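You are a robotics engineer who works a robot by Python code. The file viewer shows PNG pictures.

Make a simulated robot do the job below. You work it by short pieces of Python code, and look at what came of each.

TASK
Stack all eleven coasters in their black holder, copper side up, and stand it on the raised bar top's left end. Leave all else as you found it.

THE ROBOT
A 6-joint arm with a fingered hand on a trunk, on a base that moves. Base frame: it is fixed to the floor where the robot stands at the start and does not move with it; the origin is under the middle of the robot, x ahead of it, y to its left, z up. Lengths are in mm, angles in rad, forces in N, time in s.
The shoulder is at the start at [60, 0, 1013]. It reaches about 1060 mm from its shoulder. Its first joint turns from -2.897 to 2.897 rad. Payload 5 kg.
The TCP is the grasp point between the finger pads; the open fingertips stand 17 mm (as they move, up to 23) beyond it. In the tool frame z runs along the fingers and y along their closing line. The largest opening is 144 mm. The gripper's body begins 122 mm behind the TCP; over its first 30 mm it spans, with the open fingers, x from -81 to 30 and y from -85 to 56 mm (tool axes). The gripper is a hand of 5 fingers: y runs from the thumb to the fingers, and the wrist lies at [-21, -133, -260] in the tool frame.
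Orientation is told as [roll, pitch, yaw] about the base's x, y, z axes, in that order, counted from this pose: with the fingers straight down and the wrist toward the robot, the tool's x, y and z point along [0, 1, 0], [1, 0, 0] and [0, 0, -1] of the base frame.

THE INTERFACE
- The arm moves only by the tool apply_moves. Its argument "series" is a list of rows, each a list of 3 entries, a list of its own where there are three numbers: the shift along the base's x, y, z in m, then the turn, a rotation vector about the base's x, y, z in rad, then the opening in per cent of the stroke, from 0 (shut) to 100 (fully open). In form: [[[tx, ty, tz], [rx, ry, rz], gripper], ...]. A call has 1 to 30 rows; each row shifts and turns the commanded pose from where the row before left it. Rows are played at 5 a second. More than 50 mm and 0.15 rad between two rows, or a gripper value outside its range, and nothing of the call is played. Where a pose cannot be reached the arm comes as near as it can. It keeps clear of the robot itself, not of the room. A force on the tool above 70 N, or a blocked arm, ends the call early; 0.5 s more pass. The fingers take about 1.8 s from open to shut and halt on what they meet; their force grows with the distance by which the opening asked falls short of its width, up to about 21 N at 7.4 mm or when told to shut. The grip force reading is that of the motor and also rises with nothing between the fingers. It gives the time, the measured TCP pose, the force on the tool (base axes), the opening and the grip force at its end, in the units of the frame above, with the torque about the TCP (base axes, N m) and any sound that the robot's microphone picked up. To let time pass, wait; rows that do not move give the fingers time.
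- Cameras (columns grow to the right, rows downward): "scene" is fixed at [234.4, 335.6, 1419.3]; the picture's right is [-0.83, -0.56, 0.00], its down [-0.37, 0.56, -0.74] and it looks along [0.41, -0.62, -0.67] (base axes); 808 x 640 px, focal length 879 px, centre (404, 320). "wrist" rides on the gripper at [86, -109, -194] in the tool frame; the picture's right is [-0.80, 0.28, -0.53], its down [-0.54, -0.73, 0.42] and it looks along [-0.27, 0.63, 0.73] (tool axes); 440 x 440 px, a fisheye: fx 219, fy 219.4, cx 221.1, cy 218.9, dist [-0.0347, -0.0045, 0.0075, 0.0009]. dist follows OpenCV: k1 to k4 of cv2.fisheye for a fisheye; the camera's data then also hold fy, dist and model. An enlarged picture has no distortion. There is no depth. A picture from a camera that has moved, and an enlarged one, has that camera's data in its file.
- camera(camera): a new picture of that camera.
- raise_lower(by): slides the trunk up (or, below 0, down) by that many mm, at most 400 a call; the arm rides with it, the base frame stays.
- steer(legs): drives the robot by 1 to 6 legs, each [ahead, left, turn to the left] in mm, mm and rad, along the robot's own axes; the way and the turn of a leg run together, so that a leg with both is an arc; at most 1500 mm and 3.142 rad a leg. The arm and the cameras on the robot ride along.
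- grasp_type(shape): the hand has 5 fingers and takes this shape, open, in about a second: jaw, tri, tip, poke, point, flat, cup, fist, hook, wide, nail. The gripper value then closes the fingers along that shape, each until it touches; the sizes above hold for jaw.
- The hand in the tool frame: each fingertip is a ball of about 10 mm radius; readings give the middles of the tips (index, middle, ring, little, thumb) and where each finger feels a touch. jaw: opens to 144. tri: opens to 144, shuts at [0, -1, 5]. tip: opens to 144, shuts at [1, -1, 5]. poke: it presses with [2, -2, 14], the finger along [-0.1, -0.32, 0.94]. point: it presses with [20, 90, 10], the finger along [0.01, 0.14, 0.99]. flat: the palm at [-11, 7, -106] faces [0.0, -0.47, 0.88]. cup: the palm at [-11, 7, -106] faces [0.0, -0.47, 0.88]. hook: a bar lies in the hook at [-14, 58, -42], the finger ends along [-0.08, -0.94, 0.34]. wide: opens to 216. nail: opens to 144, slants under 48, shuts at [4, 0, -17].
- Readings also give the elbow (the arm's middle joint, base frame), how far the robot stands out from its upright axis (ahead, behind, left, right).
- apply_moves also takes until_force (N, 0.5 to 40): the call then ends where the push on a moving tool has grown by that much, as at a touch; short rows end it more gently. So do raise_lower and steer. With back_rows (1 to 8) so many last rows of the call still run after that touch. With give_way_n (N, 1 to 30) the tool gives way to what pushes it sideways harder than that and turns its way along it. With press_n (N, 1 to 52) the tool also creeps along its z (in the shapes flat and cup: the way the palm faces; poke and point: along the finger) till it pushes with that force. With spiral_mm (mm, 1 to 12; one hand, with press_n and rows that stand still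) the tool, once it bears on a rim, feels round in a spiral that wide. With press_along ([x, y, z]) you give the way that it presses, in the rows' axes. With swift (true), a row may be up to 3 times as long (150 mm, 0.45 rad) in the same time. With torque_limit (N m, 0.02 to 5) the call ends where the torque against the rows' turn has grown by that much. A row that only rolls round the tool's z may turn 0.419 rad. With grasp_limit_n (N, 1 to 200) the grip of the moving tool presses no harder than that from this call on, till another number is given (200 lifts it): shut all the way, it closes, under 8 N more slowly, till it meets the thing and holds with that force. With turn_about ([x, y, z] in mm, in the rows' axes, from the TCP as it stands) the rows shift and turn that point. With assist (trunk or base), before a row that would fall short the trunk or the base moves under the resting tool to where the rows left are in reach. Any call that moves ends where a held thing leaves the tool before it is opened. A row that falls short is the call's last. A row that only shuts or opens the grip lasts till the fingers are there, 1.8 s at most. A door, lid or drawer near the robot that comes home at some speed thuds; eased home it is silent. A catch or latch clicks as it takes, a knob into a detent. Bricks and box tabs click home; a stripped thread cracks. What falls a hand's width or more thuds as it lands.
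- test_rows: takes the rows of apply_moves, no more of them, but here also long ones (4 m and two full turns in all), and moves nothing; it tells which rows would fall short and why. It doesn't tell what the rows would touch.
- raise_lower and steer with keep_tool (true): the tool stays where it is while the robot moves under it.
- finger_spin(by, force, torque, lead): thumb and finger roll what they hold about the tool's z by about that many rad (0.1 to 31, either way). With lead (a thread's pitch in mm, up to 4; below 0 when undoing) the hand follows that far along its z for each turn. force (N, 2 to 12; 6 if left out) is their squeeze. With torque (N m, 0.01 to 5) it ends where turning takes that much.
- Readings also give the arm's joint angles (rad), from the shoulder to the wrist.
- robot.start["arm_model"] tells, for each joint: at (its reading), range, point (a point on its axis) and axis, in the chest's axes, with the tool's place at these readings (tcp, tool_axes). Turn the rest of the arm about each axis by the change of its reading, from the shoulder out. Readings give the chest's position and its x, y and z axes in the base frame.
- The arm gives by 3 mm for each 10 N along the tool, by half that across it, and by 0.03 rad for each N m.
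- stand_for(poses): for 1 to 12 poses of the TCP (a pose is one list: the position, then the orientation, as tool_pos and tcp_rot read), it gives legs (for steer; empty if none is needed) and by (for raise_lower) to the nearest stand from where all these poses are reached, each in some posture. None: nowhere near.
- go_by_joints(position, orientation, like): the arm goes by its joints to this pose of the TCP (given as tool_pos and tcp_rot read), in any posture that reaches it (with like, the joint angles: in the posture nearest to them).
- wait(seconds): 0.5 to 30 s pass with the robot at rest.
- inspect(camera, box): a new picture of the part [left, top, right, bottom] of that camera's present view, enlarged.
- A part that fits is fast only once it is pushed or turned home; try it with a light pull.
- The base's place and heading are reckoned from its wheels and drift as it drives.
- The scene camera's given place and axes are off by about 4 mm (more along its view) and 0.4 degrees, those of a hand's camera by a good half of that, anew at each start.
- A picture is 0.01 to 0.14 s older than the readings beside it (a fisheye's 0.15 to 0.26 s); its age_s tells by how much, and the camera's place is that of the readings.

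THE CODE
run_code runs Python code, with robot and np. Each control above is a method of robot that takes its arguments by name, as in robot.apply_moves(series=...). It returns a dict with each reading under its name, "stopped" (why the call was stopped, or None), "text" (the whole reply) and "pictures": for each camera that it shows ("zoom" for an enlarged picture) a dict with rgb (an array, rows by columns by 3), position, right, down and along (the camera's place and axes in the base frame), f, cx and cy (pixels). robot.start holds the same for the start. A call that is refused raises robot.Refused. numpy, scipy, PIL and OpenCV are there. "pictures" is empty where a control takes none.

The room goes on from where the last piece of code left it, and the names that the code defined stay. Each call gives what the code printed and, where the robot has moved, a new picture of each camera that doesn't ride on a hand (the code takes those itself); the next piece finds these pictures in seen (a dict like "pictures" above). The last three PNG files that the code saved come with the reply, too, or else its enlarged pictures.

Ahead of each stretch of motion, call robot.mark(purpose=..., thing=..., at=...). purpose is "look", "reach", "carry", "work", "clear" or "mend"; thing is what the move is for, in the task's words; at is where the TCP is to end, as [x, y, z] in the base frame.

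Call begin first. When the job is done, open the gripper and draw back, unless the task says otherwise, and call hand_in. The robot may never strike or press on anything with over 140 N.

Request:
begin()

```text
The code runs in /workdir/runs/start0.
clock: 0.0
tool_pos: [390.7, -327.5, 965.2]
tcp_rot: [0.0, 0.0, -0.001]
contact_force: [0.3, 0.3, -0.4]
ft_torque: [0.0, 0.02, 0.05]
width: 143.8
finger_force: 0.1
shape: jaw
fingertips: [[8.9, 81.2, 5.3], [-17.0, 81.8, 5.9], [-39.2, 82.3, 0.0], [-61.4, 79.5, -26.6], [0.8, -83.0, 3.0]]
joint angles: [1.052, -0.07, 0.0, 2.091, 0.44, 1.061, -1.737]
elbow: [65.4, -11.1, 1366.7]
trunk travel left (down, up): [-422.0, 168.0]
robot x, y, heading: [-1.8, 0.8, -0.004]
stands out: [500.0, 319.0, 319.0, 416.0]
chest position: [0.5, -0.6, 1012.9]
chest axes: [[1.0, 0.0, -0.0002], [0.0, 1.0, 0.0004], [0.0002, -0.0004, 1.0]]
at 0 s; pictures: scene
```

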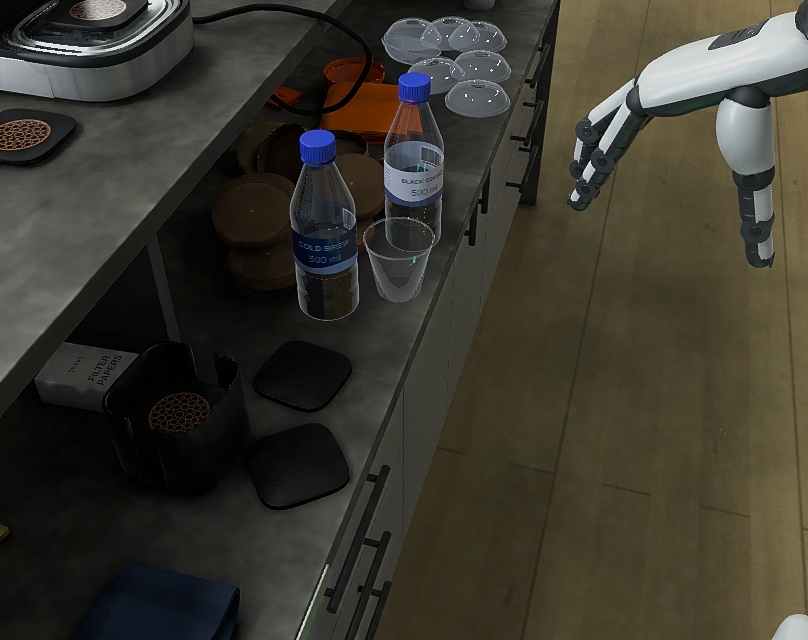

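```python
print(robot.start.keys())
for k,v in robot.start.items():
    if k!='pictures': print(k, v)
for k,v in robot.start['pictures'].items():
    print(k,{a:b for a,b in v.items() if a!='rgb'})
from PIL import Image
r=robot.camera(camera='wrist')
print(r['text'])
p=r['pictures']['wrist']
print({a:b for a,b in p.items() if a!='rgb'})
Image.fromarray(p['rgb']).resize((880,880),Image.LANCZOS).save('w.png')
r=robot.inspect(camera='scene',box=[80,310,380,540])
z=r['pictures']['zoom'];print({a:b for a,b in z.items() if a!='rgb'},z['rgb'].shape)
Image.fromarray(z['rgb']).save('z1.png')
r=robot.inspect(camera='scene',box=[0,0,240,190])
Image.fromarray(r['pictures']['zoom']['rgb']).save('z2.png')
```

```text
dict_keys(['stopped', 'text', 'clock', 'tool_pos', 'tcp_rot', 'contact_force', 'ft_torque', 'width', 'finger_force', 'shape', 'fingertips', 'joint angles', 'elbow', 'trunk travel left (down, up)', 'robot x, y, heading', 'stands out', 'chest position', 'chest axes', 'pictures', 'arm_model'])
stopped None
text clock: 0.0
tool_pos: [390.7, -327.5, 965.2]
tcp_rot: [0.0, 0.0, -0.001]
contact_force: [0.3, 0.3, -0.4]
ft_torque: [0.0, 0.02, 0.05]
width: 143.8
finger_force: 0.1
shape: jaw
fingertips: [[8.9, 81.2, 5.3], [-17.0, 81.8, 5.9], [-39.2, 82.3, 0.0], [-61.4, 79.5, -26.6], [0.8, -83.0, 3.0]]
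joint angles: [1.052, -0.07, 0.0, 2.091, 0.44, 1.061, -1.737]
elbow: [65.4, -11.1, 1366.7]
trunk travel left (down, up): [-422.0, 168.0]
robot x, y, heading: [-1.8, 0.8, -0.004]
stands out: [500.0, 319.0, 319.0, 416.0]
chest position: [0.5, -0.6, 1012.9]
chest axes: [[1.0, 0.0, -0.0002], [0.0, 1.0, 0.0004], [0.0002, -0.0004, 1.0]]
clock 0.0
tool_pos [390.7, -327.5, 965.2]
tcp_rot [0.0, 0.0, -0.001]
contact_force [0.3, 0.3, -0.4]
ft_torque [0.0, 0.02, 0.05]
width 143.8
finger_force 0.1
shape jaw
fingertips [[8.9, 81.2, 5.3], [-17.0, 81.8, 5.9], [-39.2, 82.3, 0.0], [-61.4, 79.5, -26.6], [0.8, -83.0, 3.0]]
joint angles [1.052, -0.07, 0.0, 2.091, 0.44, 1.061, -1.737]
elbow [65.4, -11.1, 1366.7]
trunk travel left (down, up) [-422.0, 168.0]
robot x, y, heading [-1.8, 0.8, -0.004]
stands out [500.0, 319.0, 319.0, 416.0]
chest position [0.5, -0.6, 1012.9]
chest axes [[1.0, 0.0, -0.0002], [0.0, 1.0, 0.0004], [0.0002, -0.0004, 1.0]]
arm_model {'at': [1.05313, -0.06999, 0.0, 2.09056, 0.43965, 1.06186, -1.7366], 'range': [[-2.86234, 2.86234], [-1.46608, 2.05949], [0.0, 0.0], [0.03491, 2.56563], [-2.86234, 2.86234], [-2.86234, 2.86234], [-3.00197, 3.00197]], 'point': [[59.8, 0.3, -171.4], [59.8, 0.4, 0.3], [56.1, 6.9, 106.1], [66.8, -11.9, 355.9], [133.7, -129.4, 334.1], [258.1, -347.8, 212.9], [300.2, -347.8, 157.0]], 'axis': [[0.0002, -0.0004, -1.0], [0.869, 0.4949, 0.0], [0.0, 0.0, 0.0], [0.869, 0.4949, 0.0], [0.4458, -0.7827, -0.4344], [0.9831, -0.1428, 0.1147], [0.6019, -0.0003, -0.7986]], 'slides': [False, False, False, False, False, False, False], 'tcp': [391.5, -326.6, -47.3], 'tool_axes': [[-0.0001, 1.0, -0.0005], [1.0, 0.0001, 0.0001], [0.0001, -0.0005, -1.0]]}
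scene {'position': array([ 234.4,  335.6, 1419.3]), 'right': array([-0.8304, -0.5571,  0.    ]), 'down': array([-0.3724,  0.5551, -0.7438]), 'along': array([ 0.4144, -0.6177, -0.6684]), 'f': 879.2, 'cx': 404.0, 'cy': 320.0, 'age_s': 0.108}
wrist {'position': array([ 281.1, -240.7, 1159.4]), 'right': array([ 0.2852, -0.7957,  0.5343]), 'down': array([-0.7252, -0.5437, -0.4225]), 'along': array([ 0.6267, -0.267 , -0.7321]), 'f': 219.0, 'cx': 221.1, 'cy': 218.9, 'fy': 219.4, 'dist': array([-0.0347, -0.0045,  0.0075,  0.0009]), 'model': 'fisheye', 'age_s': 0.249}
taken
{'position': array([ 281.1, -240.7, 1159.4]), 'right': array([ 0.2852, -0.7957,  0.5343]), 'down': array([-0.7252, -0.5437, -0.4225]), 'along': array([ 0.6267, -0.267 , -0.7321]), 'f': 219.0, 'cx': 221.1, 'cy': 218.9, 'fy': 219.4, 'dist': array([-0.0347, -0.0045,  0.0075,  0.0009]), 'model': 'fisheye', 'age_s': 0.249}
{'position': array([ 234.4,  335.6, 1419.3]), 'right': array([-0.8304, -0.5571,  0.    ]), 'down': array([-0.3724,  0.5551, -0.7438]), 'along': array([ 0.4144, -0.6177, -0.6684]), 'f': 2368.0, 'cx': 872.6, 'cy': 37.2, 'age_s': 0.108} (640, 808, 3)
at 0 s; pictures: w.png, z1.png, z2.png
```

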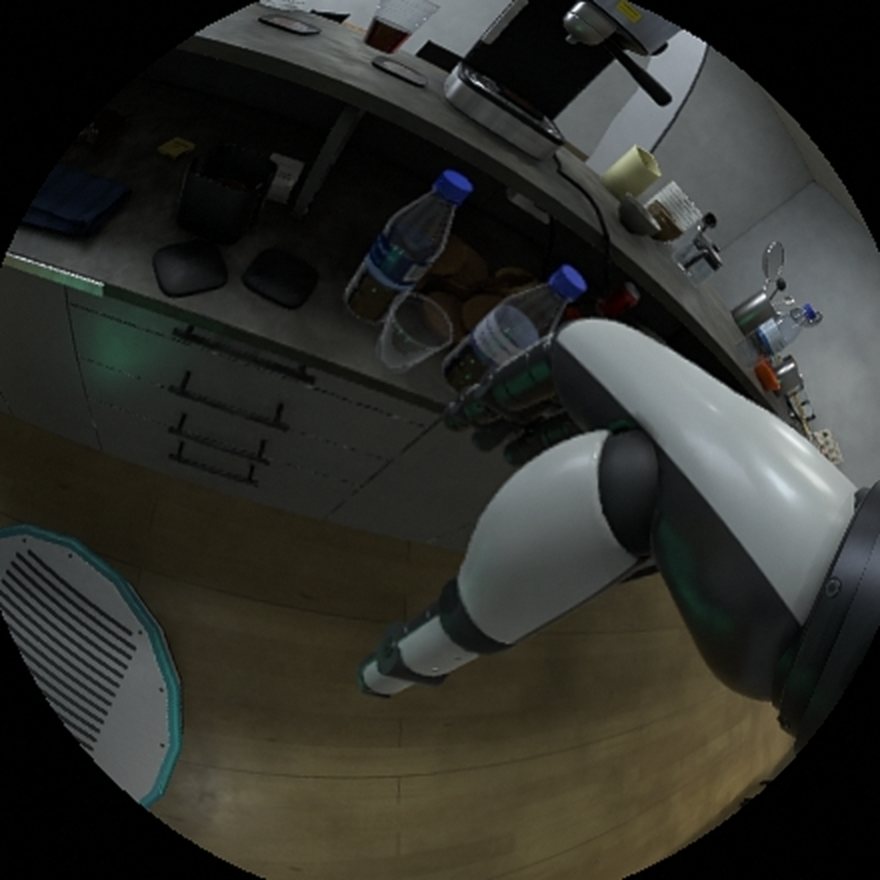

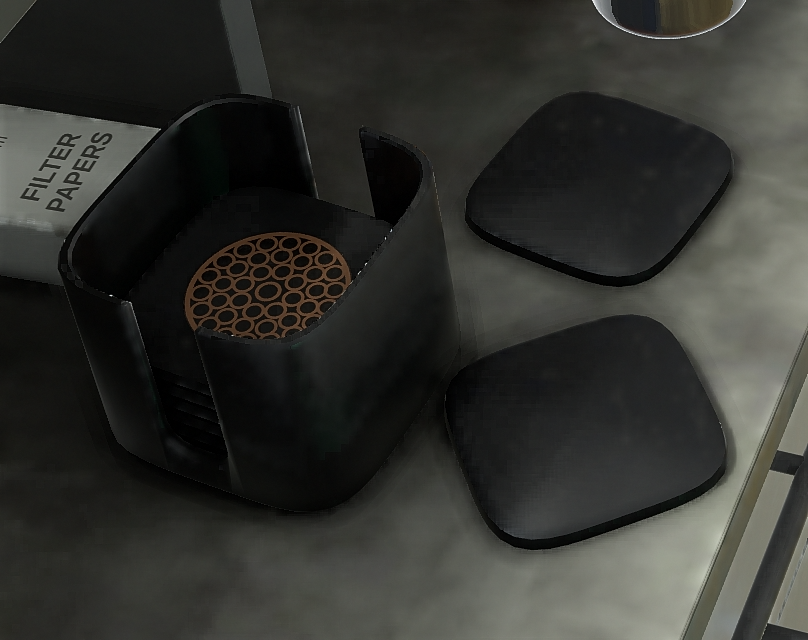

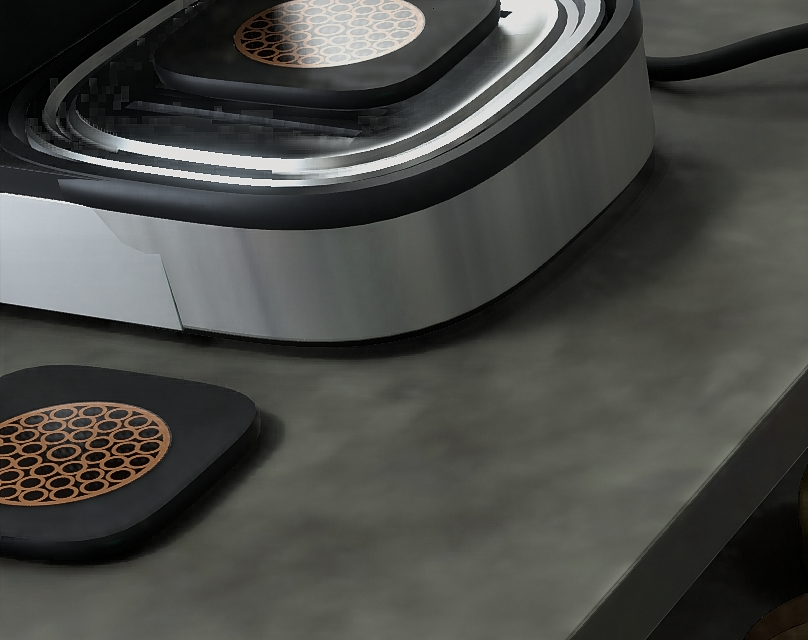

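```python
def zoom(cam,box,name=None,gamma=1.0):
    r=robot.inspect(camera=cam,box=box)
    z=r['pictures']['zoom']
    if name:
        im=z['rgb'].astype(float)/255
        Image.fromarray((255*im**gamma).astype(np.uint8)).save(name)
    return z
za=zoom('wrist',[70,0,230,130],'z1.png',0.7)
zb=zoom('wrist',[200,0,340,120],'z2.png',0.7)
zc=zoom('wrist',[0,40,190,200],'z3.png',0.6)
for z in (za,zb,zc): print({a:b for a,b in z.items() if a!='rgb'},z['rgb'].shape)
```

```text
{'position': array([ 281.1, -240.7, 1159.4]), 'right': array([ 0.2852, -0.7957,  0.5343]), 'down': array([-0.7252, -0.5437, -0.4225]), 'along': array([ 0.6267, -0.267 , -0.7321]), 'f': 198.9, 'cx': 426.4, 'cy': 426.4, 'age_s': 0.249} (440, 440, 3)
{'position': array([ 281.1, -240.7, 1159.4]), 'right': array([ 0.2852, -0.7957,  0.5343]), 'down': array([-0.7252, -0.5437, -0.4225]), 'along': array([ 0.6267, -0.267 , -0.7321]), 'f': 190.7, 'cx': 30.7, 'cy': 408.9, 'age_s': 0.249} (440, 440, 3)
{'position': array([ 281.1, -240.7, 1159.4]), 'right': array([ 0.2852, -0.7957,  0.5343]), 'down': array([-0.7252, -0.5437, -0.4225]), 'along': array([ 0.6267, -0.267 , -0.7321]), 'f': 213.9, 'cx': 458.4, 'cy': 458.4, 'age_s': 0.249} (440, 440, 3)
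at 0 s; pictures: z1.png, z2.png, z3.png
```

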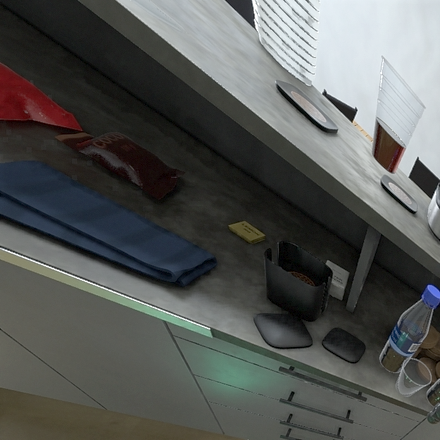

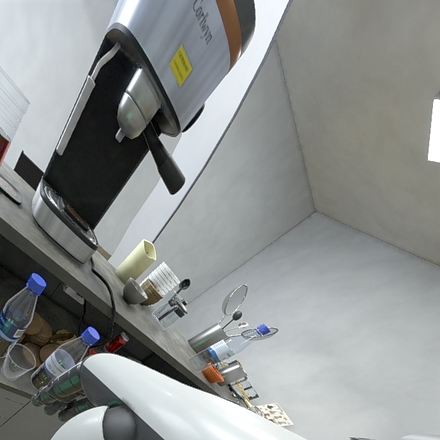

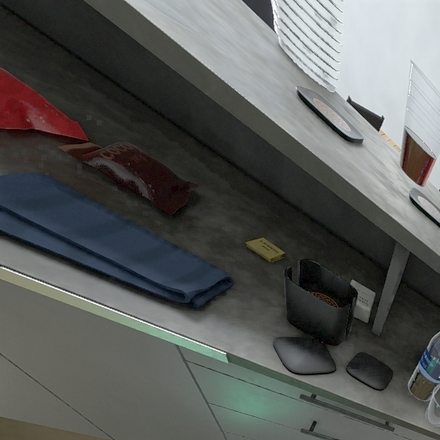

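```python
import cv2
def ray(c,u,v):
    if c.get('model')=='fisheye':
        x=(u-c['cx'])/c['f']; y=(v-c['cy'])/c['fy']
        td=np.hypot(x,y); k=c['dist']; t=td
        for i in range(20):
            t=td/(1+k[0]*t**2+k[1]*t**4+k[2]*t**6+k[3]*t**8)
        s=np.sin(t)/max(td,1e-9)
        d=x*s*c['right']+y*s*c['down']+np.cos(t)*c['along']
    else:
        d=(u-c['cx'])/c['f']*c['right']+(v-c['cy'])/c['f']*c['down']+c['along']
    return np.array(c['position'],float),d/np.linalg.norm(d)
def proj(c,P):
    P=np.atleast_2d(np.array(P,float))-c['position']
    x=P@c['right'];y=P@c['down'];z=P@c['along']
    if c.get('model')=='fisheye':
        r=np.hypot(x,y);t=np.arctan2(r,z);k=c['dist']
        td=t*(1+k[0]*t**2+k[1]*t**4+k[2]*t**6+k[3]*t**8)
        return np.stack([c['cx']+c['f']*td*x/np.maximum(r,1e-9),c['cy']+c['fy']*td*y/np.maximum(r,1e-9)],-1)
    return np.stack([c['cx']+c['f']*x/z,c['cy']+c['f']*y/z],-1)
def onz(c,u,v,z):
    o,d=ray(c,u,v);return o+d*(z-o[2])/d[2]
def tri(*obs):
    A=np.zeros((3,3));b=np.zeros(3);R=[]
    for c,u,v in obs:
        o,d=ray(c,u,v);M=np.eye(3)-np.outer(d,d);A+=M;b+=M@o;R.append((o,M))
    P=np.linalg.solve(A,b)
    return P.round(1),[round(float(np.linalg.norm(M@(P-o))),1) for o,M in R]
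S0=robot.start['pictures']['scene'];W0=p
np.set_printoptions(suppress=True,precision=3)
print('c1',tri((S0,298,465),(W0,95,133.5)))
print('c2',tri((S0,302,374),(W0,140.5,138.5)))
print('c3',tri((S0,22,135),(W0,199.5,35)))
print('cap1',tri((S0,317,140),(W0,227,92)))
print('cap2',tri((S0,414,82),(W0,284,139)))
def view(c,center,half,name=None,n=800,up=(0,0,1),gamma=1.0):
    # virtual pinhole aimed at a point
    a=np.array(center,float)-c['position'];D=np.linalg.norm(a);a/=D
    r=np.cross(a,up);r/=np.linalg.norm(r);d=np.cross(a,r)
    f=n/2/(half/D)
    u,v=np.meshgrid(np.arange(n),np.arange(n))
    P=c['position']+((u.ravel()-n/2)/f)[:,None]*r+((v.ravel()-n/2)/f)[:,None]*d+a
    q=proj(c,P).astype(np.float32)
    im=cv2.remap(c['rgb'],q[:,0].reshape(n,n),q[:,1].reshape(n,n),cv2.INTER_CUBIC)
    if name: Image.fromarray((255*(im/255.)**gamma).astype(np.uint8)).save(name)
    return dict(position=c['position'],right=r,down=d,along=a,f=f,cx=n/2,cy=n/2,rgb=im)
V=view(W0,[800,100,1050],600,'v.png',1000,gamma=0.7)
```

```text
c1 (array([586.2, -21.6, 802.5]), [1.3, 1.3])
c2 (array([ 653.8, -111.6,  801.9]), [2.0, 2.0])
c3 (array([ 885.6,  -40. , 1028.2]), [0.5, 0.5])
cap1 (array([ 701. , -215.3,  997.2]), [1.5, 1.5])
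cap2 (array([ 691. , -363.5,  997.2]), [0.3, 0.3])
at 0 s; pictures: v.png
```

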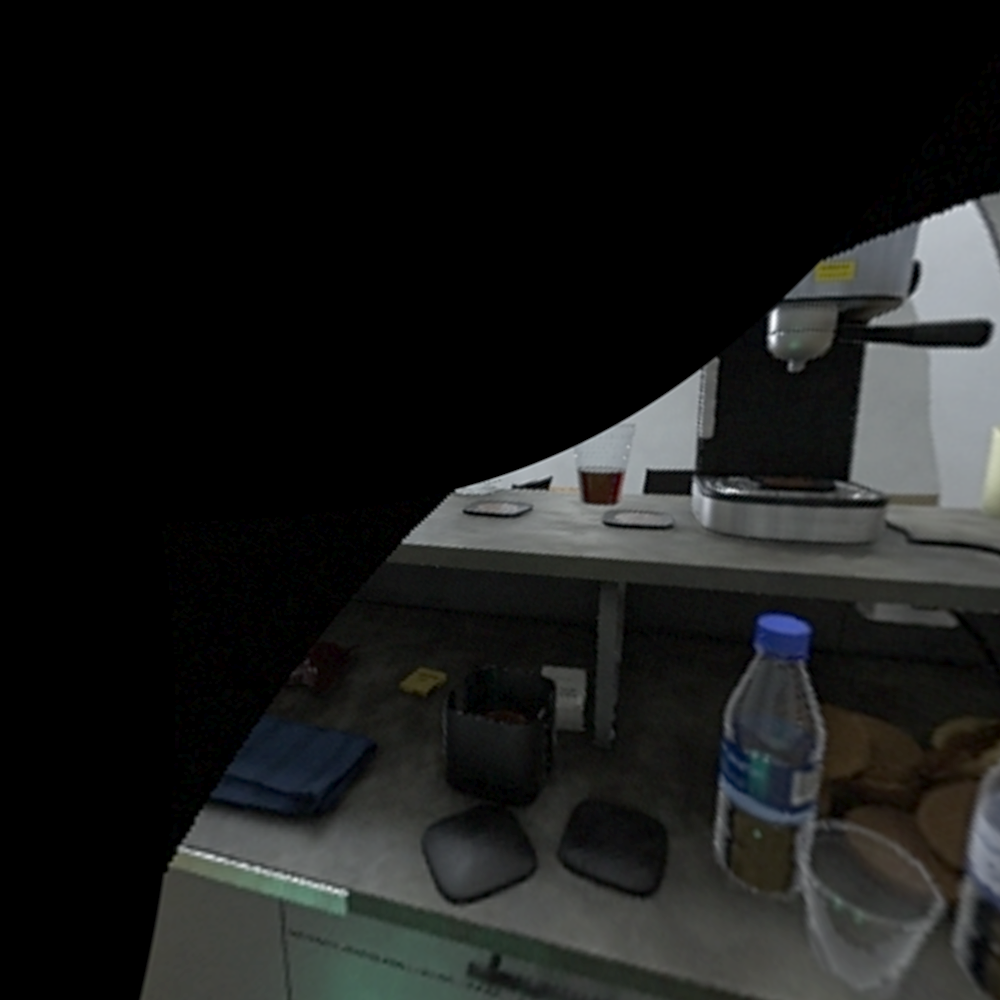

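```python
def avgzoom(cam,box,n=6):
    zs=[zoom(cam,box) for i in range(n)]
    z=dict(zs[0]);z['rgb']=np.mean([a['rgb'].astype(float) for a in zs],0)
    return z
def save(z,name,gamma=1.0,gain=1.0,scale=1):
    im=np.clip(gain*(z['rgb']/255.),0,1)**gamma
    im=Image.fromarray((255*im).astype(np.uint8))
    if scale!=1: im=im.resize((int(im.width*scale),int(im.height*scale)),Image.LANCZOS)
    im.save(name)
Z1=avgzoom('scene',[100,400,220,495]);save(Z1,'z1.png',0.6,2.5)
Z2=avgzoom('scene',[70,335,270,500]);save(Z2,'z2.png',0.6,2)
Z3=avgzoom('scene',[200,330,420,520]);save(Z3,'z3.png',0.6,1.5)
```

```text
at 0 s; pictures: z1.png, z2.png, z3.png
```

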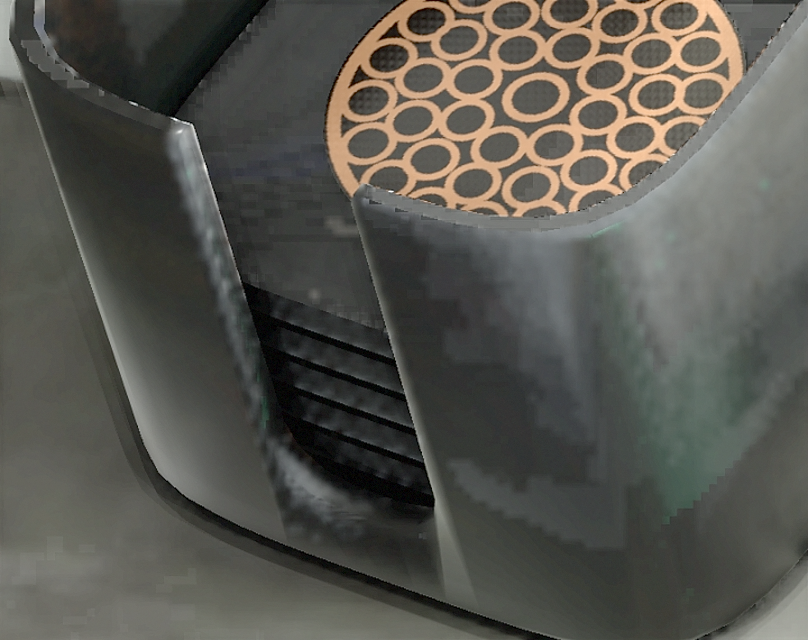

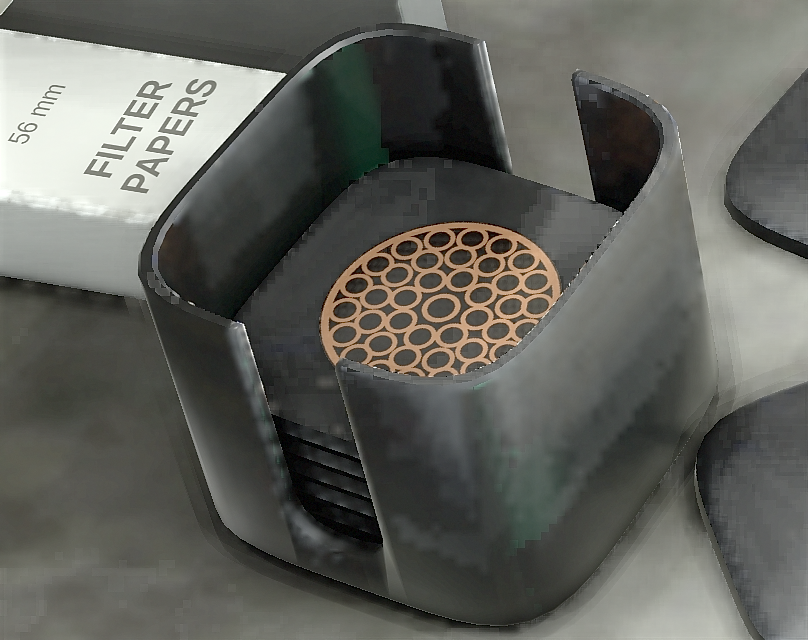

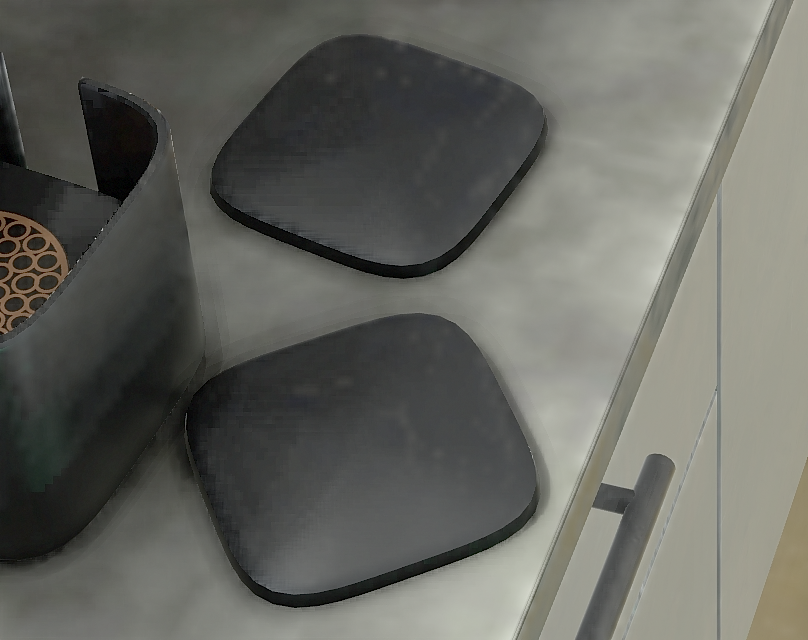

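```python
def ortho(c,z,xr,yr,res=4,name=None,gamma=0.6,gain=1.5,grid=20):
    # top-down: up = +x, left = +y
    xs=np.arange(xr[1],xr[0],-1/res);ys=np.arange(yr[1],yr[0],-1/res)
    Y,X=np.meshgrid(ys,xs)
    q=proj(c,np.stack([X.ravel(),Y.ravel(),np.full(X.size,z)],-1)).astype(np.float32)
    im=cv2.remap(c['rgb'].astype(np.float32),q[:,0].reshape(X.shape),q[:,1].reshape(X.shape),cv2.INTER_CUBIC)
    im=(255*np.clip(gain*im/255,0,1)**gamma).astype(np.uint8).copy()
    if grid:
        ov=im.copy()
        for x in range(int(np.ceil(xr[0]/grid)*grid),int(xr[1]),grid):
            v=int((xr[1]-x)*res);cv2.line(ov,(0,v),(im.shape[1],v),(0,255,255),1);cv2.putText(im,str(x),(2,v-2),0,0.4,(255,255,0),1);cv2.putText(ov,str(x),(2,v-2),0,0.4,(255,255,0),1)
        for y in range(int(np.ceil(yr[0]/grid)*grid),int(yr[1]),grid):
            u=int((yr[1]-y)*res);cv2.line(ov,(u,0),(u,im.shape[0]),(0,255,255),1);cv2.putText(im,str(y),(u+2,12),0,0.4,(255,255,0),1);cv2.putText(ov,str(y),(u+2,12),0,0.4,(255,255,0),1)
        im=cv2.addWeighted(im,0.75,ov,0.25,0)
    if name: Image.fromarray(im).save(name)
    return im
_=ortho(Z3,803,(510,730),(-180,50),4,'o1.png')
_=ortho(W0,803,(510,730),(-180,50),4,'o2.png')
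# holder
for nm,(u,v) in dict(a=(243,323),b=(338,360),c=(485,41),d=(575,70)).items():
    print(nm,[onz(Z2,u,v,z).round(1) for z in (870,880,890)])
print('bottom',onz(Z2,295,563,797),onz(Z2,388,597,797),onz(Z2,232,535,797))
print('copper',[onz(Z2,443,304,z).round(1) for z in (830,840,850)])
Vh=view(W0,[700,0,850],100,'v.png',800,gamma=0.5)
```

```text
a [array([697. ,  57.1, 870. ]), array([688.6,  62.1, 880. ]), array([680.2,  67.2, 890. ])]
b [array([672.5,  53.2, 870. ]), array([664.5,  58.3, 880. ]), array([656.5,  63.4, 890. ])]
c [array([715.9, -35.8, 870. ]), array([707.1, -29. , 880. ]), array([698.4, -22.2, 890. ])]
d [array([691.7, -40.3, 870. ]), array([683.4, -33.4, 880. ]), array([675.1, -26.6, 890. ])]
bottom [694.308  64.268 797.   ] [669.886  59.339 797.   ] [712.18   66.663 797.   ]
copper [array([696.7,   6.9, 830. ]), array([688.9,  12.5, 840. ]), array([681. ,  18.1, 850. ])]
at 0 s; pictures: o1.png, o2.png, v.png
```

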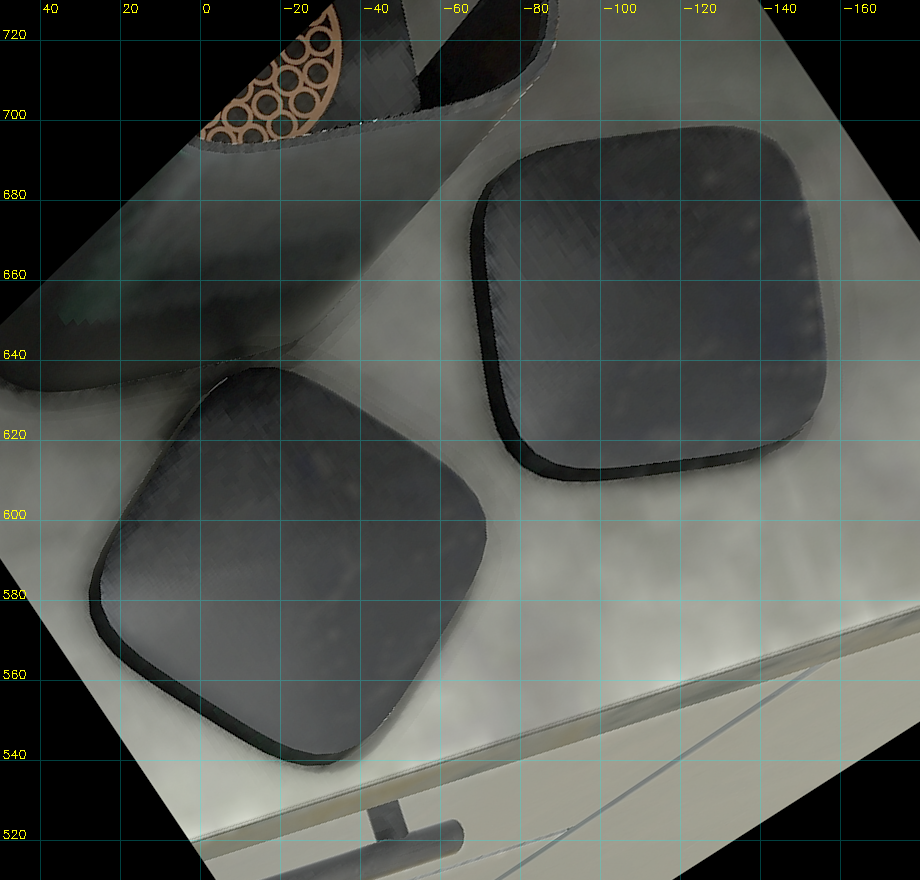

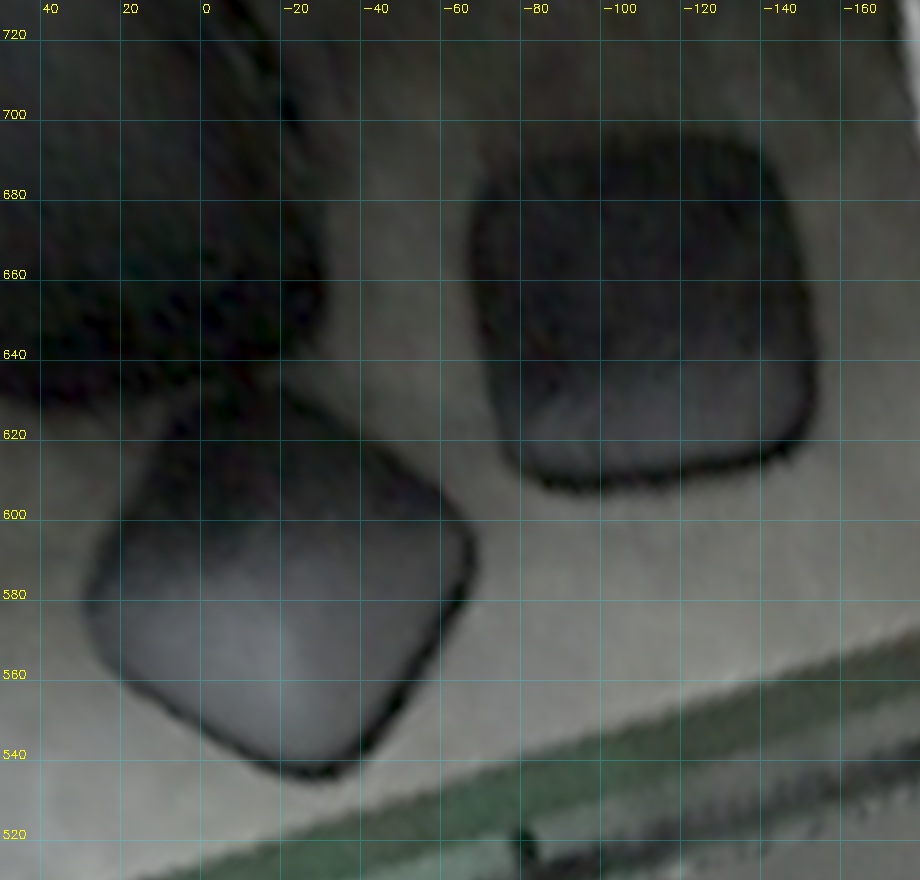

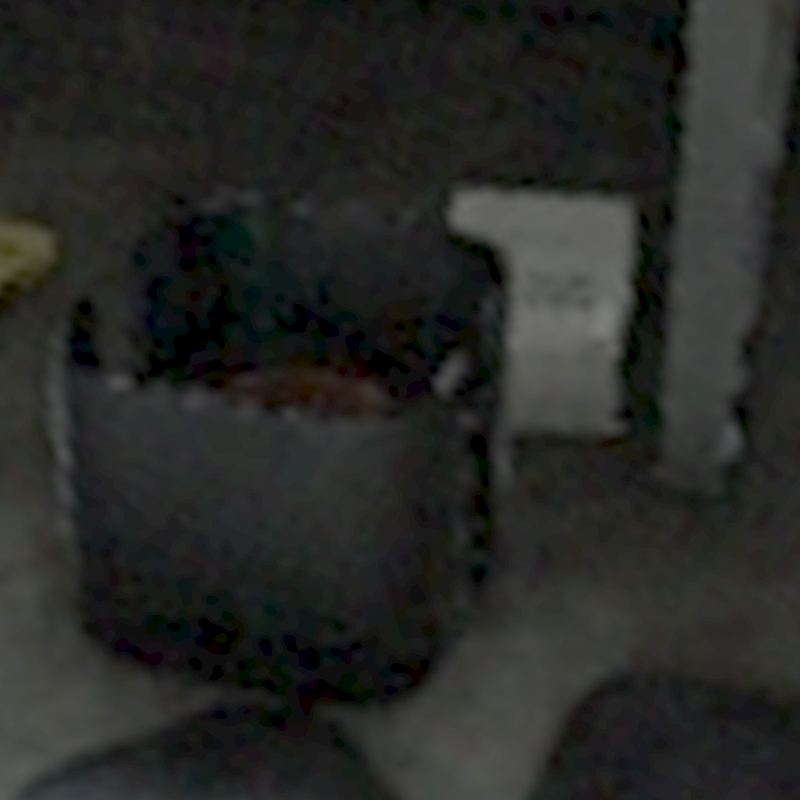

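```python
S0a=avgzoom('scene',[0,0,808,640],4)
save(S0a,'z1.png',0.6,1.5,1.5)
Z4=avgzoom('scene',[0,0,170,135]);Z5=avgzoom('scene',[0,80,135,187])
print({a:b for a,b in S0a.items() if a!='rgb'})
_=ortho(S0,1022,(600,1100),(-600,200),1.4,'o1.png',grid=50)
Zw=avgzoom('wrist',[200,0,340,110]); 
Vm=view(Zw,[900,-200,1130],230,'v.png',900,gamma=0.6)
# layer pitch in slot
n_=np.array([0.17,-0.985,0]);P0=np.array([681.5,53.5,0])
for (u,v) in [(330,313),(335,340),(345,375),(355,408),(365,440),(372,476),(378,497)]:
    o,d=ray(Z1,u,v);t=((P0-o)@n_)/(d@n_);print((o+t*d).round(1))
```

```text
{'position': array([ 234.4,  335.6, 1419.3]), 'right': array([-0.83 , -0.557,  0.   ]), 'down': array([-0.372,  0.555, -0.744]), 'along': array([ 0.414, -0.618, -0.668]), 'f': 879.2, 'cx': 404.0, 'cy': 320.0, 'age_s': 0.108}
code3:46: RuntimeWarning: invalid value encountered in power
  if name: Image.fromarray((255*(im/255.)**gamma).astype(np.uint8)).save(name)
code3:46: RuntimeWarning: invalid value encountered in cast
  if name: Image.fromarray((255*(im/255.)**gamma).astype(np.uint8)).save(name)
[684.6  54.  839.1]
[685.1  54.1 833.5]
[685.2  54.1 826.6]
[685.2  54.1 819.9]
[685.1  54.1 813.5]
[685.8  54.2 805.7]
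[685.9  54.3 801.3]
at 0 s; pictures: z1.png, o1.png, v.png
```

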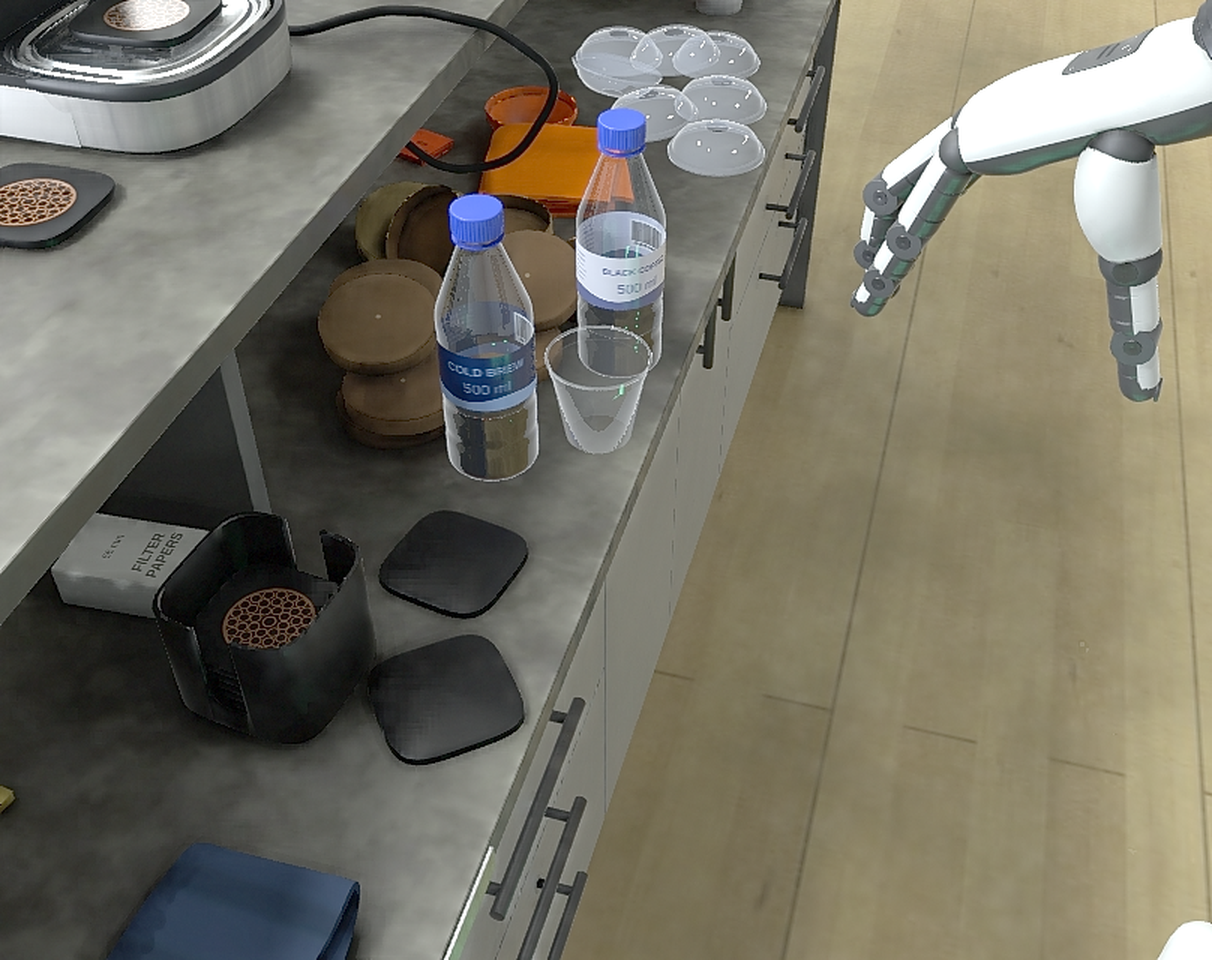

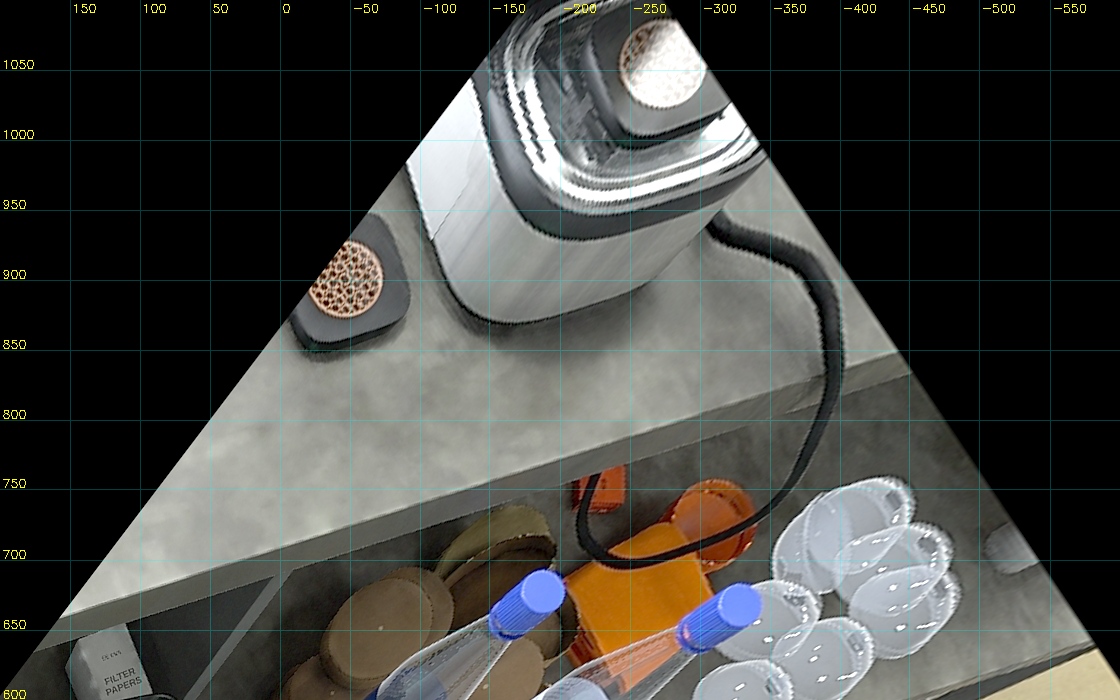

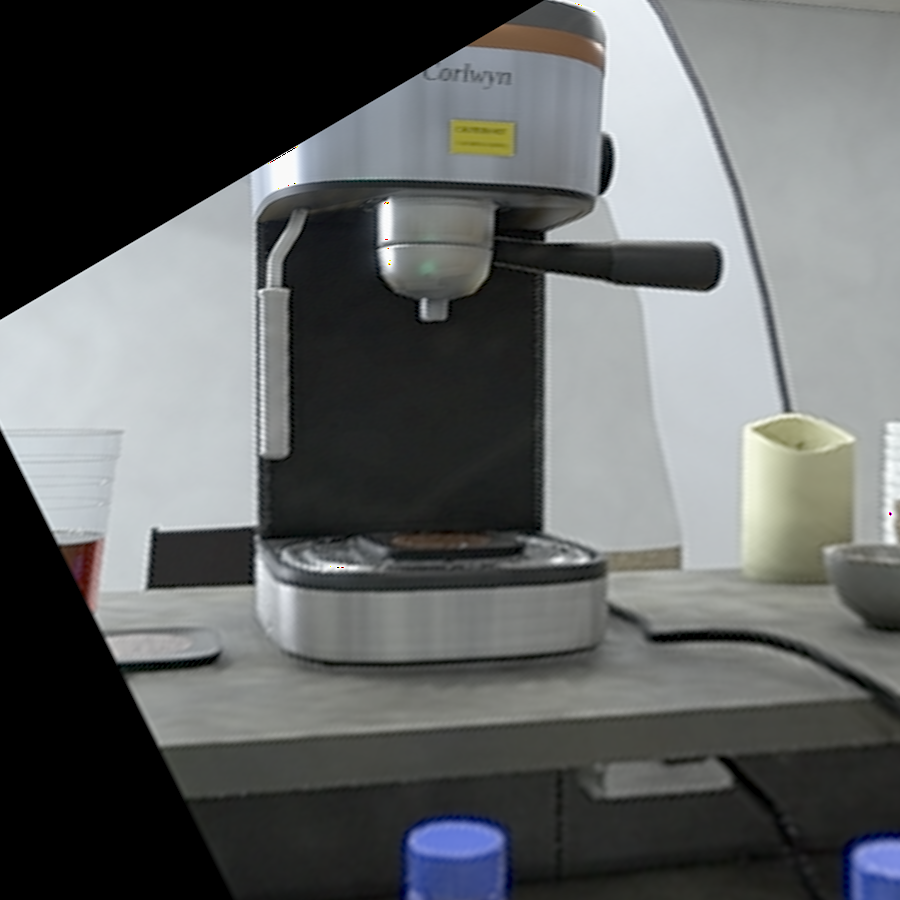

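```python
Zt=avgzoom('scene',[680,140,808,280],3);save(Zt,'z1.png',0.8)
Zf=avgzoom('scene',[540,70,700,220],3);save(Zf,'z2.png',0.8)
print(Zt['f'],Zf['f'],Zt['rgb'].shape)
def Rtool(rpy):
    from scipy.spatial.transform import Rotation as Ro
    return Ro.from_euler('xyz',rpy).as_matrix()@np.array([[0,1,0],[1,0,0],[0,0,-1.]]).T
st=robot.start
R=Rtool(st['tcp_rot'])
tips=np.array(st['tool_pos'])+np.array(st['fingertips'])@R.T
print(tips,proj(Zt,tips[4]),proj(Zf,tips[:4]))
print((tips-Zt['position'])@Zt['along'])
e1=onz(S0,562,0,797);e2=onz(S0,330,565,797);print(e1,e2,np.degrees(np.arctan2(e1[0]-e2[0],e2[1]-e1[1])))
_=ortho(W0,797,(300,1100),(-600,700),0.9,'o1.png',grid=50,gain=2)
```

```text
4019.2 3751.2 (640, 808, 3)
[[ 471.909 -318.681  959.9  ]
 [ 472.483 -344.582  959.3  ]
 [ 472.961 -366.782  965.2  ]
 [ 470.139 -388.979  991.8  ]
 [ 307.701 -326.617  962.2  ]] [[623.115 526.686]] [[257.407 557.336]
 [305.144 503.376]
 [349.037 434.326]
 [420.9   290.153]]
[809.636 826.274 836.242 831.004 744.953]
[  861.441 -1103.807   797.   ] [504.818  39.878 797.   ] 17.31849213748869
at 0 s; pictures: z1.png, z2.png, o1.png
```

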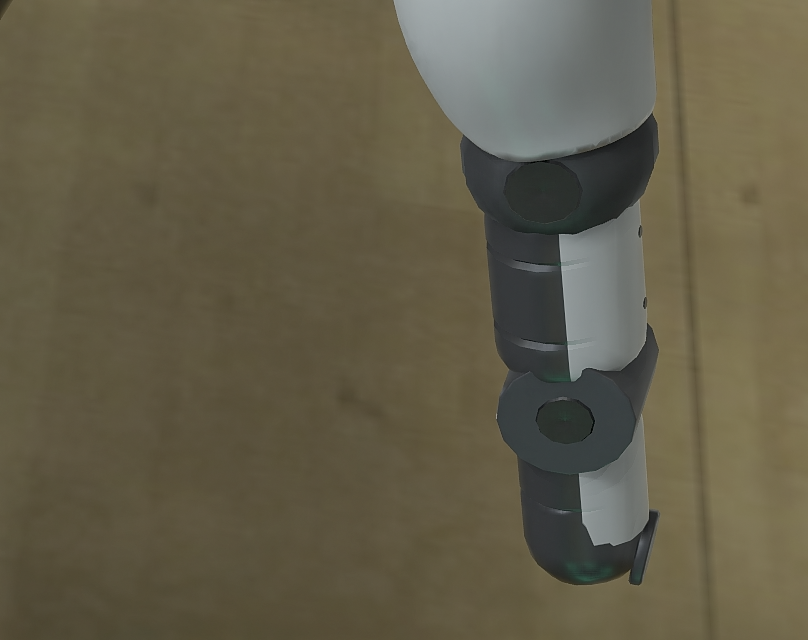

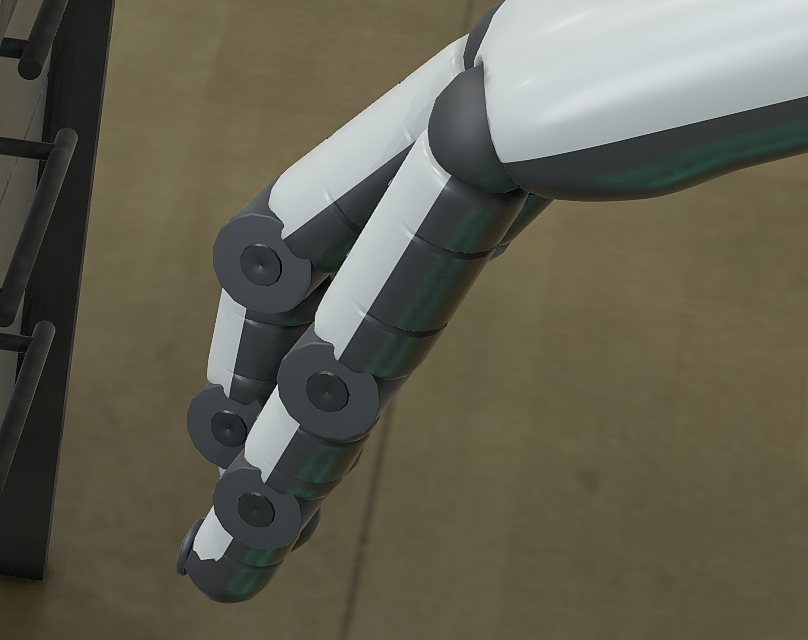

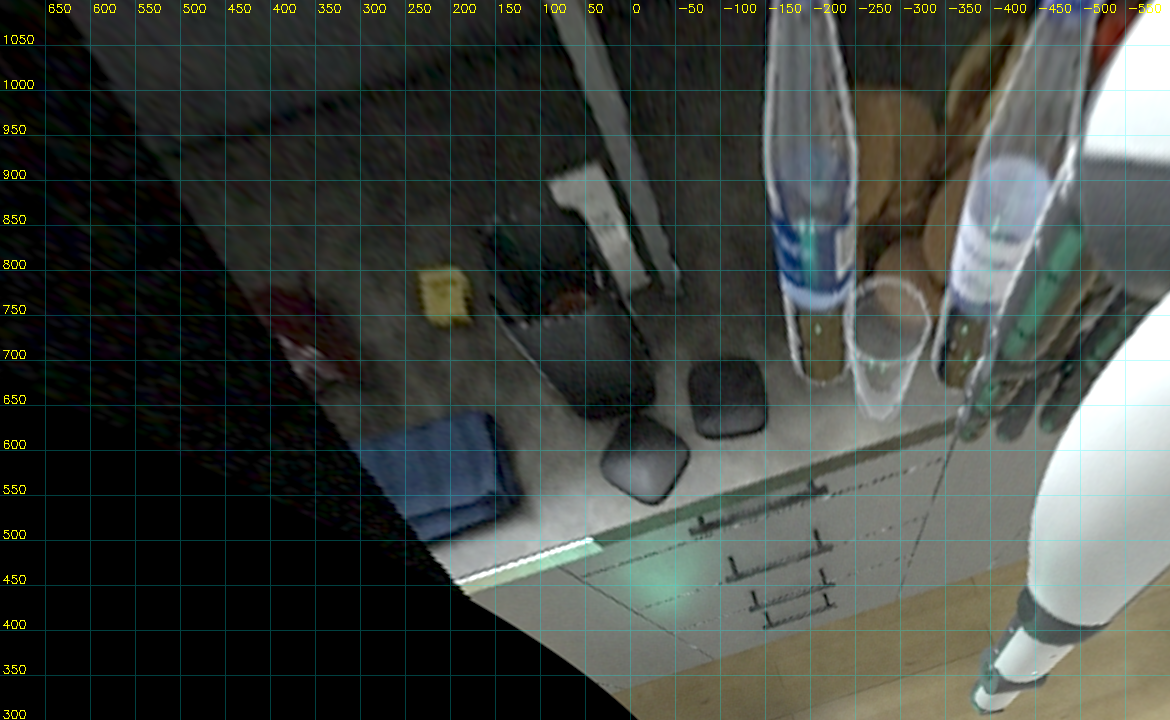

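```python
from scipy.spatial.transform import Rotation as Ro, Slerp
from scipy.optimize import least_squares
AM=robot.start['arm_model']
AT=np.array(AM['at']);PT=np.array(AM['point']);AX=np.array(AM['axis']);RG=np.array(AM['range'])
IDX=[0,1,3,4,5,6]
for i in IDX: AX[i]/=np.linalg.norm(AX[i])
T0=np.array(AM['tcp']);R0=np.array(AM['tool_axes']).T
def rod(a,t):
    K=np.array([[0,-a[2],a[1]],[a[2],0,-a[0]],[-a[1],a[0],0]])
    return np.eye(3)+np.sin(t)*K+(1-np.cos(t))*K@K
def fk(q,full=False):
    R=np.eye(3);t=np.zeros(3);pts=[];axs=[]
    for k,i in enumerate(IDX):
        pts.append(R@PT[i]+t);axs.append(R@AX[i])
        Ri=rod(AX[i],q[k]-AT[i]);t=R@(PT[i]-Ri@PT[i])+t;R=R@Ri
    P=R@T0+t;Rt=R@R0
    return (P,Rt,np.array(pts),np.array(axs)) if full else (P,Rt)
LO=RG[IDX,0];HI=RG[IDX,1]
def logR(R): return Ro.from_matrix(R).as_rotvec()
def ik(P,R,q0,it=60):
    q=np.array(q0,float)
    for n in range(it):
        p,r,pts,axs=fk(q,True)
        e=np.r_[(P-p)/300,logR(R@r.T)]
        if np.linalg.norm(e)<2e-4: return q,True
        J=np.vstack([np.cross(axs,p-pts).T/300,axs.T])
        dq=np.linalg.solve(J.T@J+1e-4*np.eye(6)+0.02*min(1,e@e)*np.eye(6),J.T@e)
        m=np.abs(dq).max()
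        if m>0.4:dq*=0.4/m
        q=np.clip(q+dq,LO,HI)
    return q,False
rng=np.random.default_rng(0)
def ikall(P,R,n=24):
    S=[]
    for i in range(n):
        q0=rng.uniform(LO,HI);q0[0]=-np.arctan2(P[1],P[0]-60)+rng.normal()*0.3;q0[1]=rng.uniform(-0.3,1.2)
        q,ok=ik(P,R,q0)
        if ok and not any(np.abs(q-s).max()<0.05 for s in S): S.append(q)
    return S
q_start=AT[IDX]
TH=np.radians(17.3)
N=np.array([np.cos(TH),np.sin(TH),0]);L=np.array([-np.sin(TH),np.cos(TH),0]);U=np.array([0,0,1.])
def W(a,l,z): return a*N+l*L+z*U
def AL(P): P=np.array(P,float);return np.array([P@N,P@L,P[2]]).round(1)
def Rzy(z,y):
    z=np.array(z,float);z/=np.linalg.norm(z);y=np.array(y,float);y-=z*(y@z);y/=np.linalg.norm(y)
    return np.stack([np.cross(y,z),y,z],1)
def Rtop(yaw,lean=0,pitch=0):
    # yaw (deg, base frame) of the thumb->finger line; lean>0: hand leans to its +x (index/camera) side; pitch>0: fingers point toward +y
    y=np.array([np.cos(np.radians(yaw)),np.sin(np.radians(yaw)),0])
    R=Rzy(-U,y)
    return R@rod([0,1,0],-np.radians(lean))@rod([1,0,0],-np.radians(pitch))
print(Rtop(0,30),Rtop(0,0,30))
def show(nm,P,R,chest=(0,0,1013),head=0):
    Rb=rod(U,head)
    S=ikall(Rb.T@(P-np.array(chest)),Rb.T@R)
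    print(nm,len(S))
    for q in S:
        p,r,pts,axs=fk(q,True)
        print('   ',q.round(2),'elbow',AL(Rb@pts[2]+chest),'wrist',AL(Rb@pts[4]+chest))
for ch in (1013,800):
    print('chest',ch)
    show('A',W(475,-230,800),Rzy(N,U),(0,0,ch))
    show('B',W(475,-230,800),Rzy(N,-U),(0,0,ch))
show('thumb left 20',W(656,-199,860),Rtop(11-90,-20))
show('thumb right 40',W(656,-199,860),Rtop(11+90,40))
```

```text
[[ 0.     1.     0.   ]
 [ 0.866  0.    -0.5  ]
 [-0.5    0.    -0.866]] [[ 0.     0.866  0.5  ]
 [ 1.     0.     0.   ]
 [ 0.     0.5   -0.866]]
chest 1013
A 0
B 0
chest 800
A 0
B 0
thumb left 20 2
    [-0.23  0.37  1.89  2.43 -0.97 -0.49] elbow [ 222.   -29.4 1328.5] wrist [ 562.3  -54.5 1097.2]
    [-0.23  0.37  1.89 -1.23  0.97  2.13] elbow [ 222.1  -29.4 1328.4] wrist [ 562.3  -54.4 1097.2]
thumb right 40 2
    [ 0.3   0.46  1.83 -1.67 -1.19  0.43] elbow [ 215.2 -125.6 1313.3] wrist [ 491.3 -315.  1073. ]
    [0.3  0.46 1.83 0.82 1.19 2.92] elbow [ 215.2 -125.6 1313.3] wrist [ 491.4 -315.  1073. ]
at 0 s; pictures: none, as the robot has not moved
```

```python
import time
def margin(q): return min((q-LO).min(),(HI-q).min())
t0=time.time()
for ch in (1013,800,620):
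  for psi in (-75,-60,-45,-30):
    d=rod(U,np.radians(psi))@N
    print('--- chest',ch,'psi',psi)
    show('A',W(480,-260,800),Rzy(d,U),(0,0,ch))
    show('B',W(480,-260,800),Rzy(d,-U),(0,0,ch))
print(time.time()-t0)
```

```text
--- chest 1013 psi -75
A 0
B 2
    [-0.34  0.49  2.31 -1.81  1.04 -0.71] elbow [ 258.5   -9.6 1306.6] wrist [433.2  -3.2 933.4]
    [-0.34  0.49  2.31  1.9  -1.04  2.99] elbow [ 258.5   -9.6 1306.6] wrist [433.3  -3.2 933.4]
--- chest 1013 psi -60
A 0
B 1
    [-0.28  0.41  2.5  -2.19  0.96 -0.53] elbow [ 233.   -21.  1322.7] wrist [368.3 -24.  933.4]
--- chest 1013 psi -45
A 0
B 0
--- chest 1013 psi -30
A 0
B 0
--- chest 800 psi -75
A 0
B 2
    [-0.34 -0.03  2.26  2.34 -1.22  2.37] elbow [  86.   -16.1 1155. ] wrist [433.2  -3.2 933.4]
    [-0.34 -0.03  2.26 -1.47  1.22 -1.44] elbow [  86.   -16.1 1155. ] wrist [433.2  -3.1 933.4]
--- chest 800 psi -60
A 0
B 2
    [-0.28 -0.21  2.44  2.13 -0.93  2.16] elbow [  20.5  -16.4 1154.3] wrist [368.4 -24.  933.4]
    [-0.28 -0.21  2.44 -1.5   0.93 -1.47] elbow [  20.5  -16.4 1154.3] wrist [368.4 -24.  933.4]
--- chest 800 psi -45
A 0
B 0
--- chest 800 psi -30
A 0
B 0
--- chest 620 psi -75
A 1
    [-0.31  0.05  2.45  1.98 -2.53  0.33] elbow [114.8 -16.7 971.5] wrist [392.1 -14.2 666.6]
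B 2
    [-0.34 -0.21  1.97  2.63 -1.52  2.04] elbow [ 23.4 -18.5 974.6] wrist [433.2  -3.2 933.4]
    [-0.34 -0.21  1.97 -1.39  1.52 -1.99] elbow [ 23.4 -18.5 974.6] wrist [433.2  -3.2 933.4]
--- chest 620 psi -60
A 0
B 2
    [-0.28 -0.39  2.13 -1.25  1.22 -2.11] elbow [-42.7 -15.1 961.9] wrist [368.4 -24.  933.4]
    [-0.28 -0.39  2.13  2.56 -1.22  1.7 ] elbow [-42.7 -15.1 961.9] wrist [368.3 -24.1 933.4]
--- chest 620 psi -45
A 0
B 2
    [-0.13 -0.56  2.24 -0.96  0.9  -2.41] elbow [-95.    8.9 940.9] wrist [311.1 -60.9 933.4]
    [-0.13 -0.56  2.24  2.66 -0.9   1.2 ] elbow [-95.    9.  940.9] wrist [311.1 -61.  933.4]
--- chest 620 psi -30
A 0
B 0
20.76157259941101
at 0 s; pictures: none, as the robot has not moved
```

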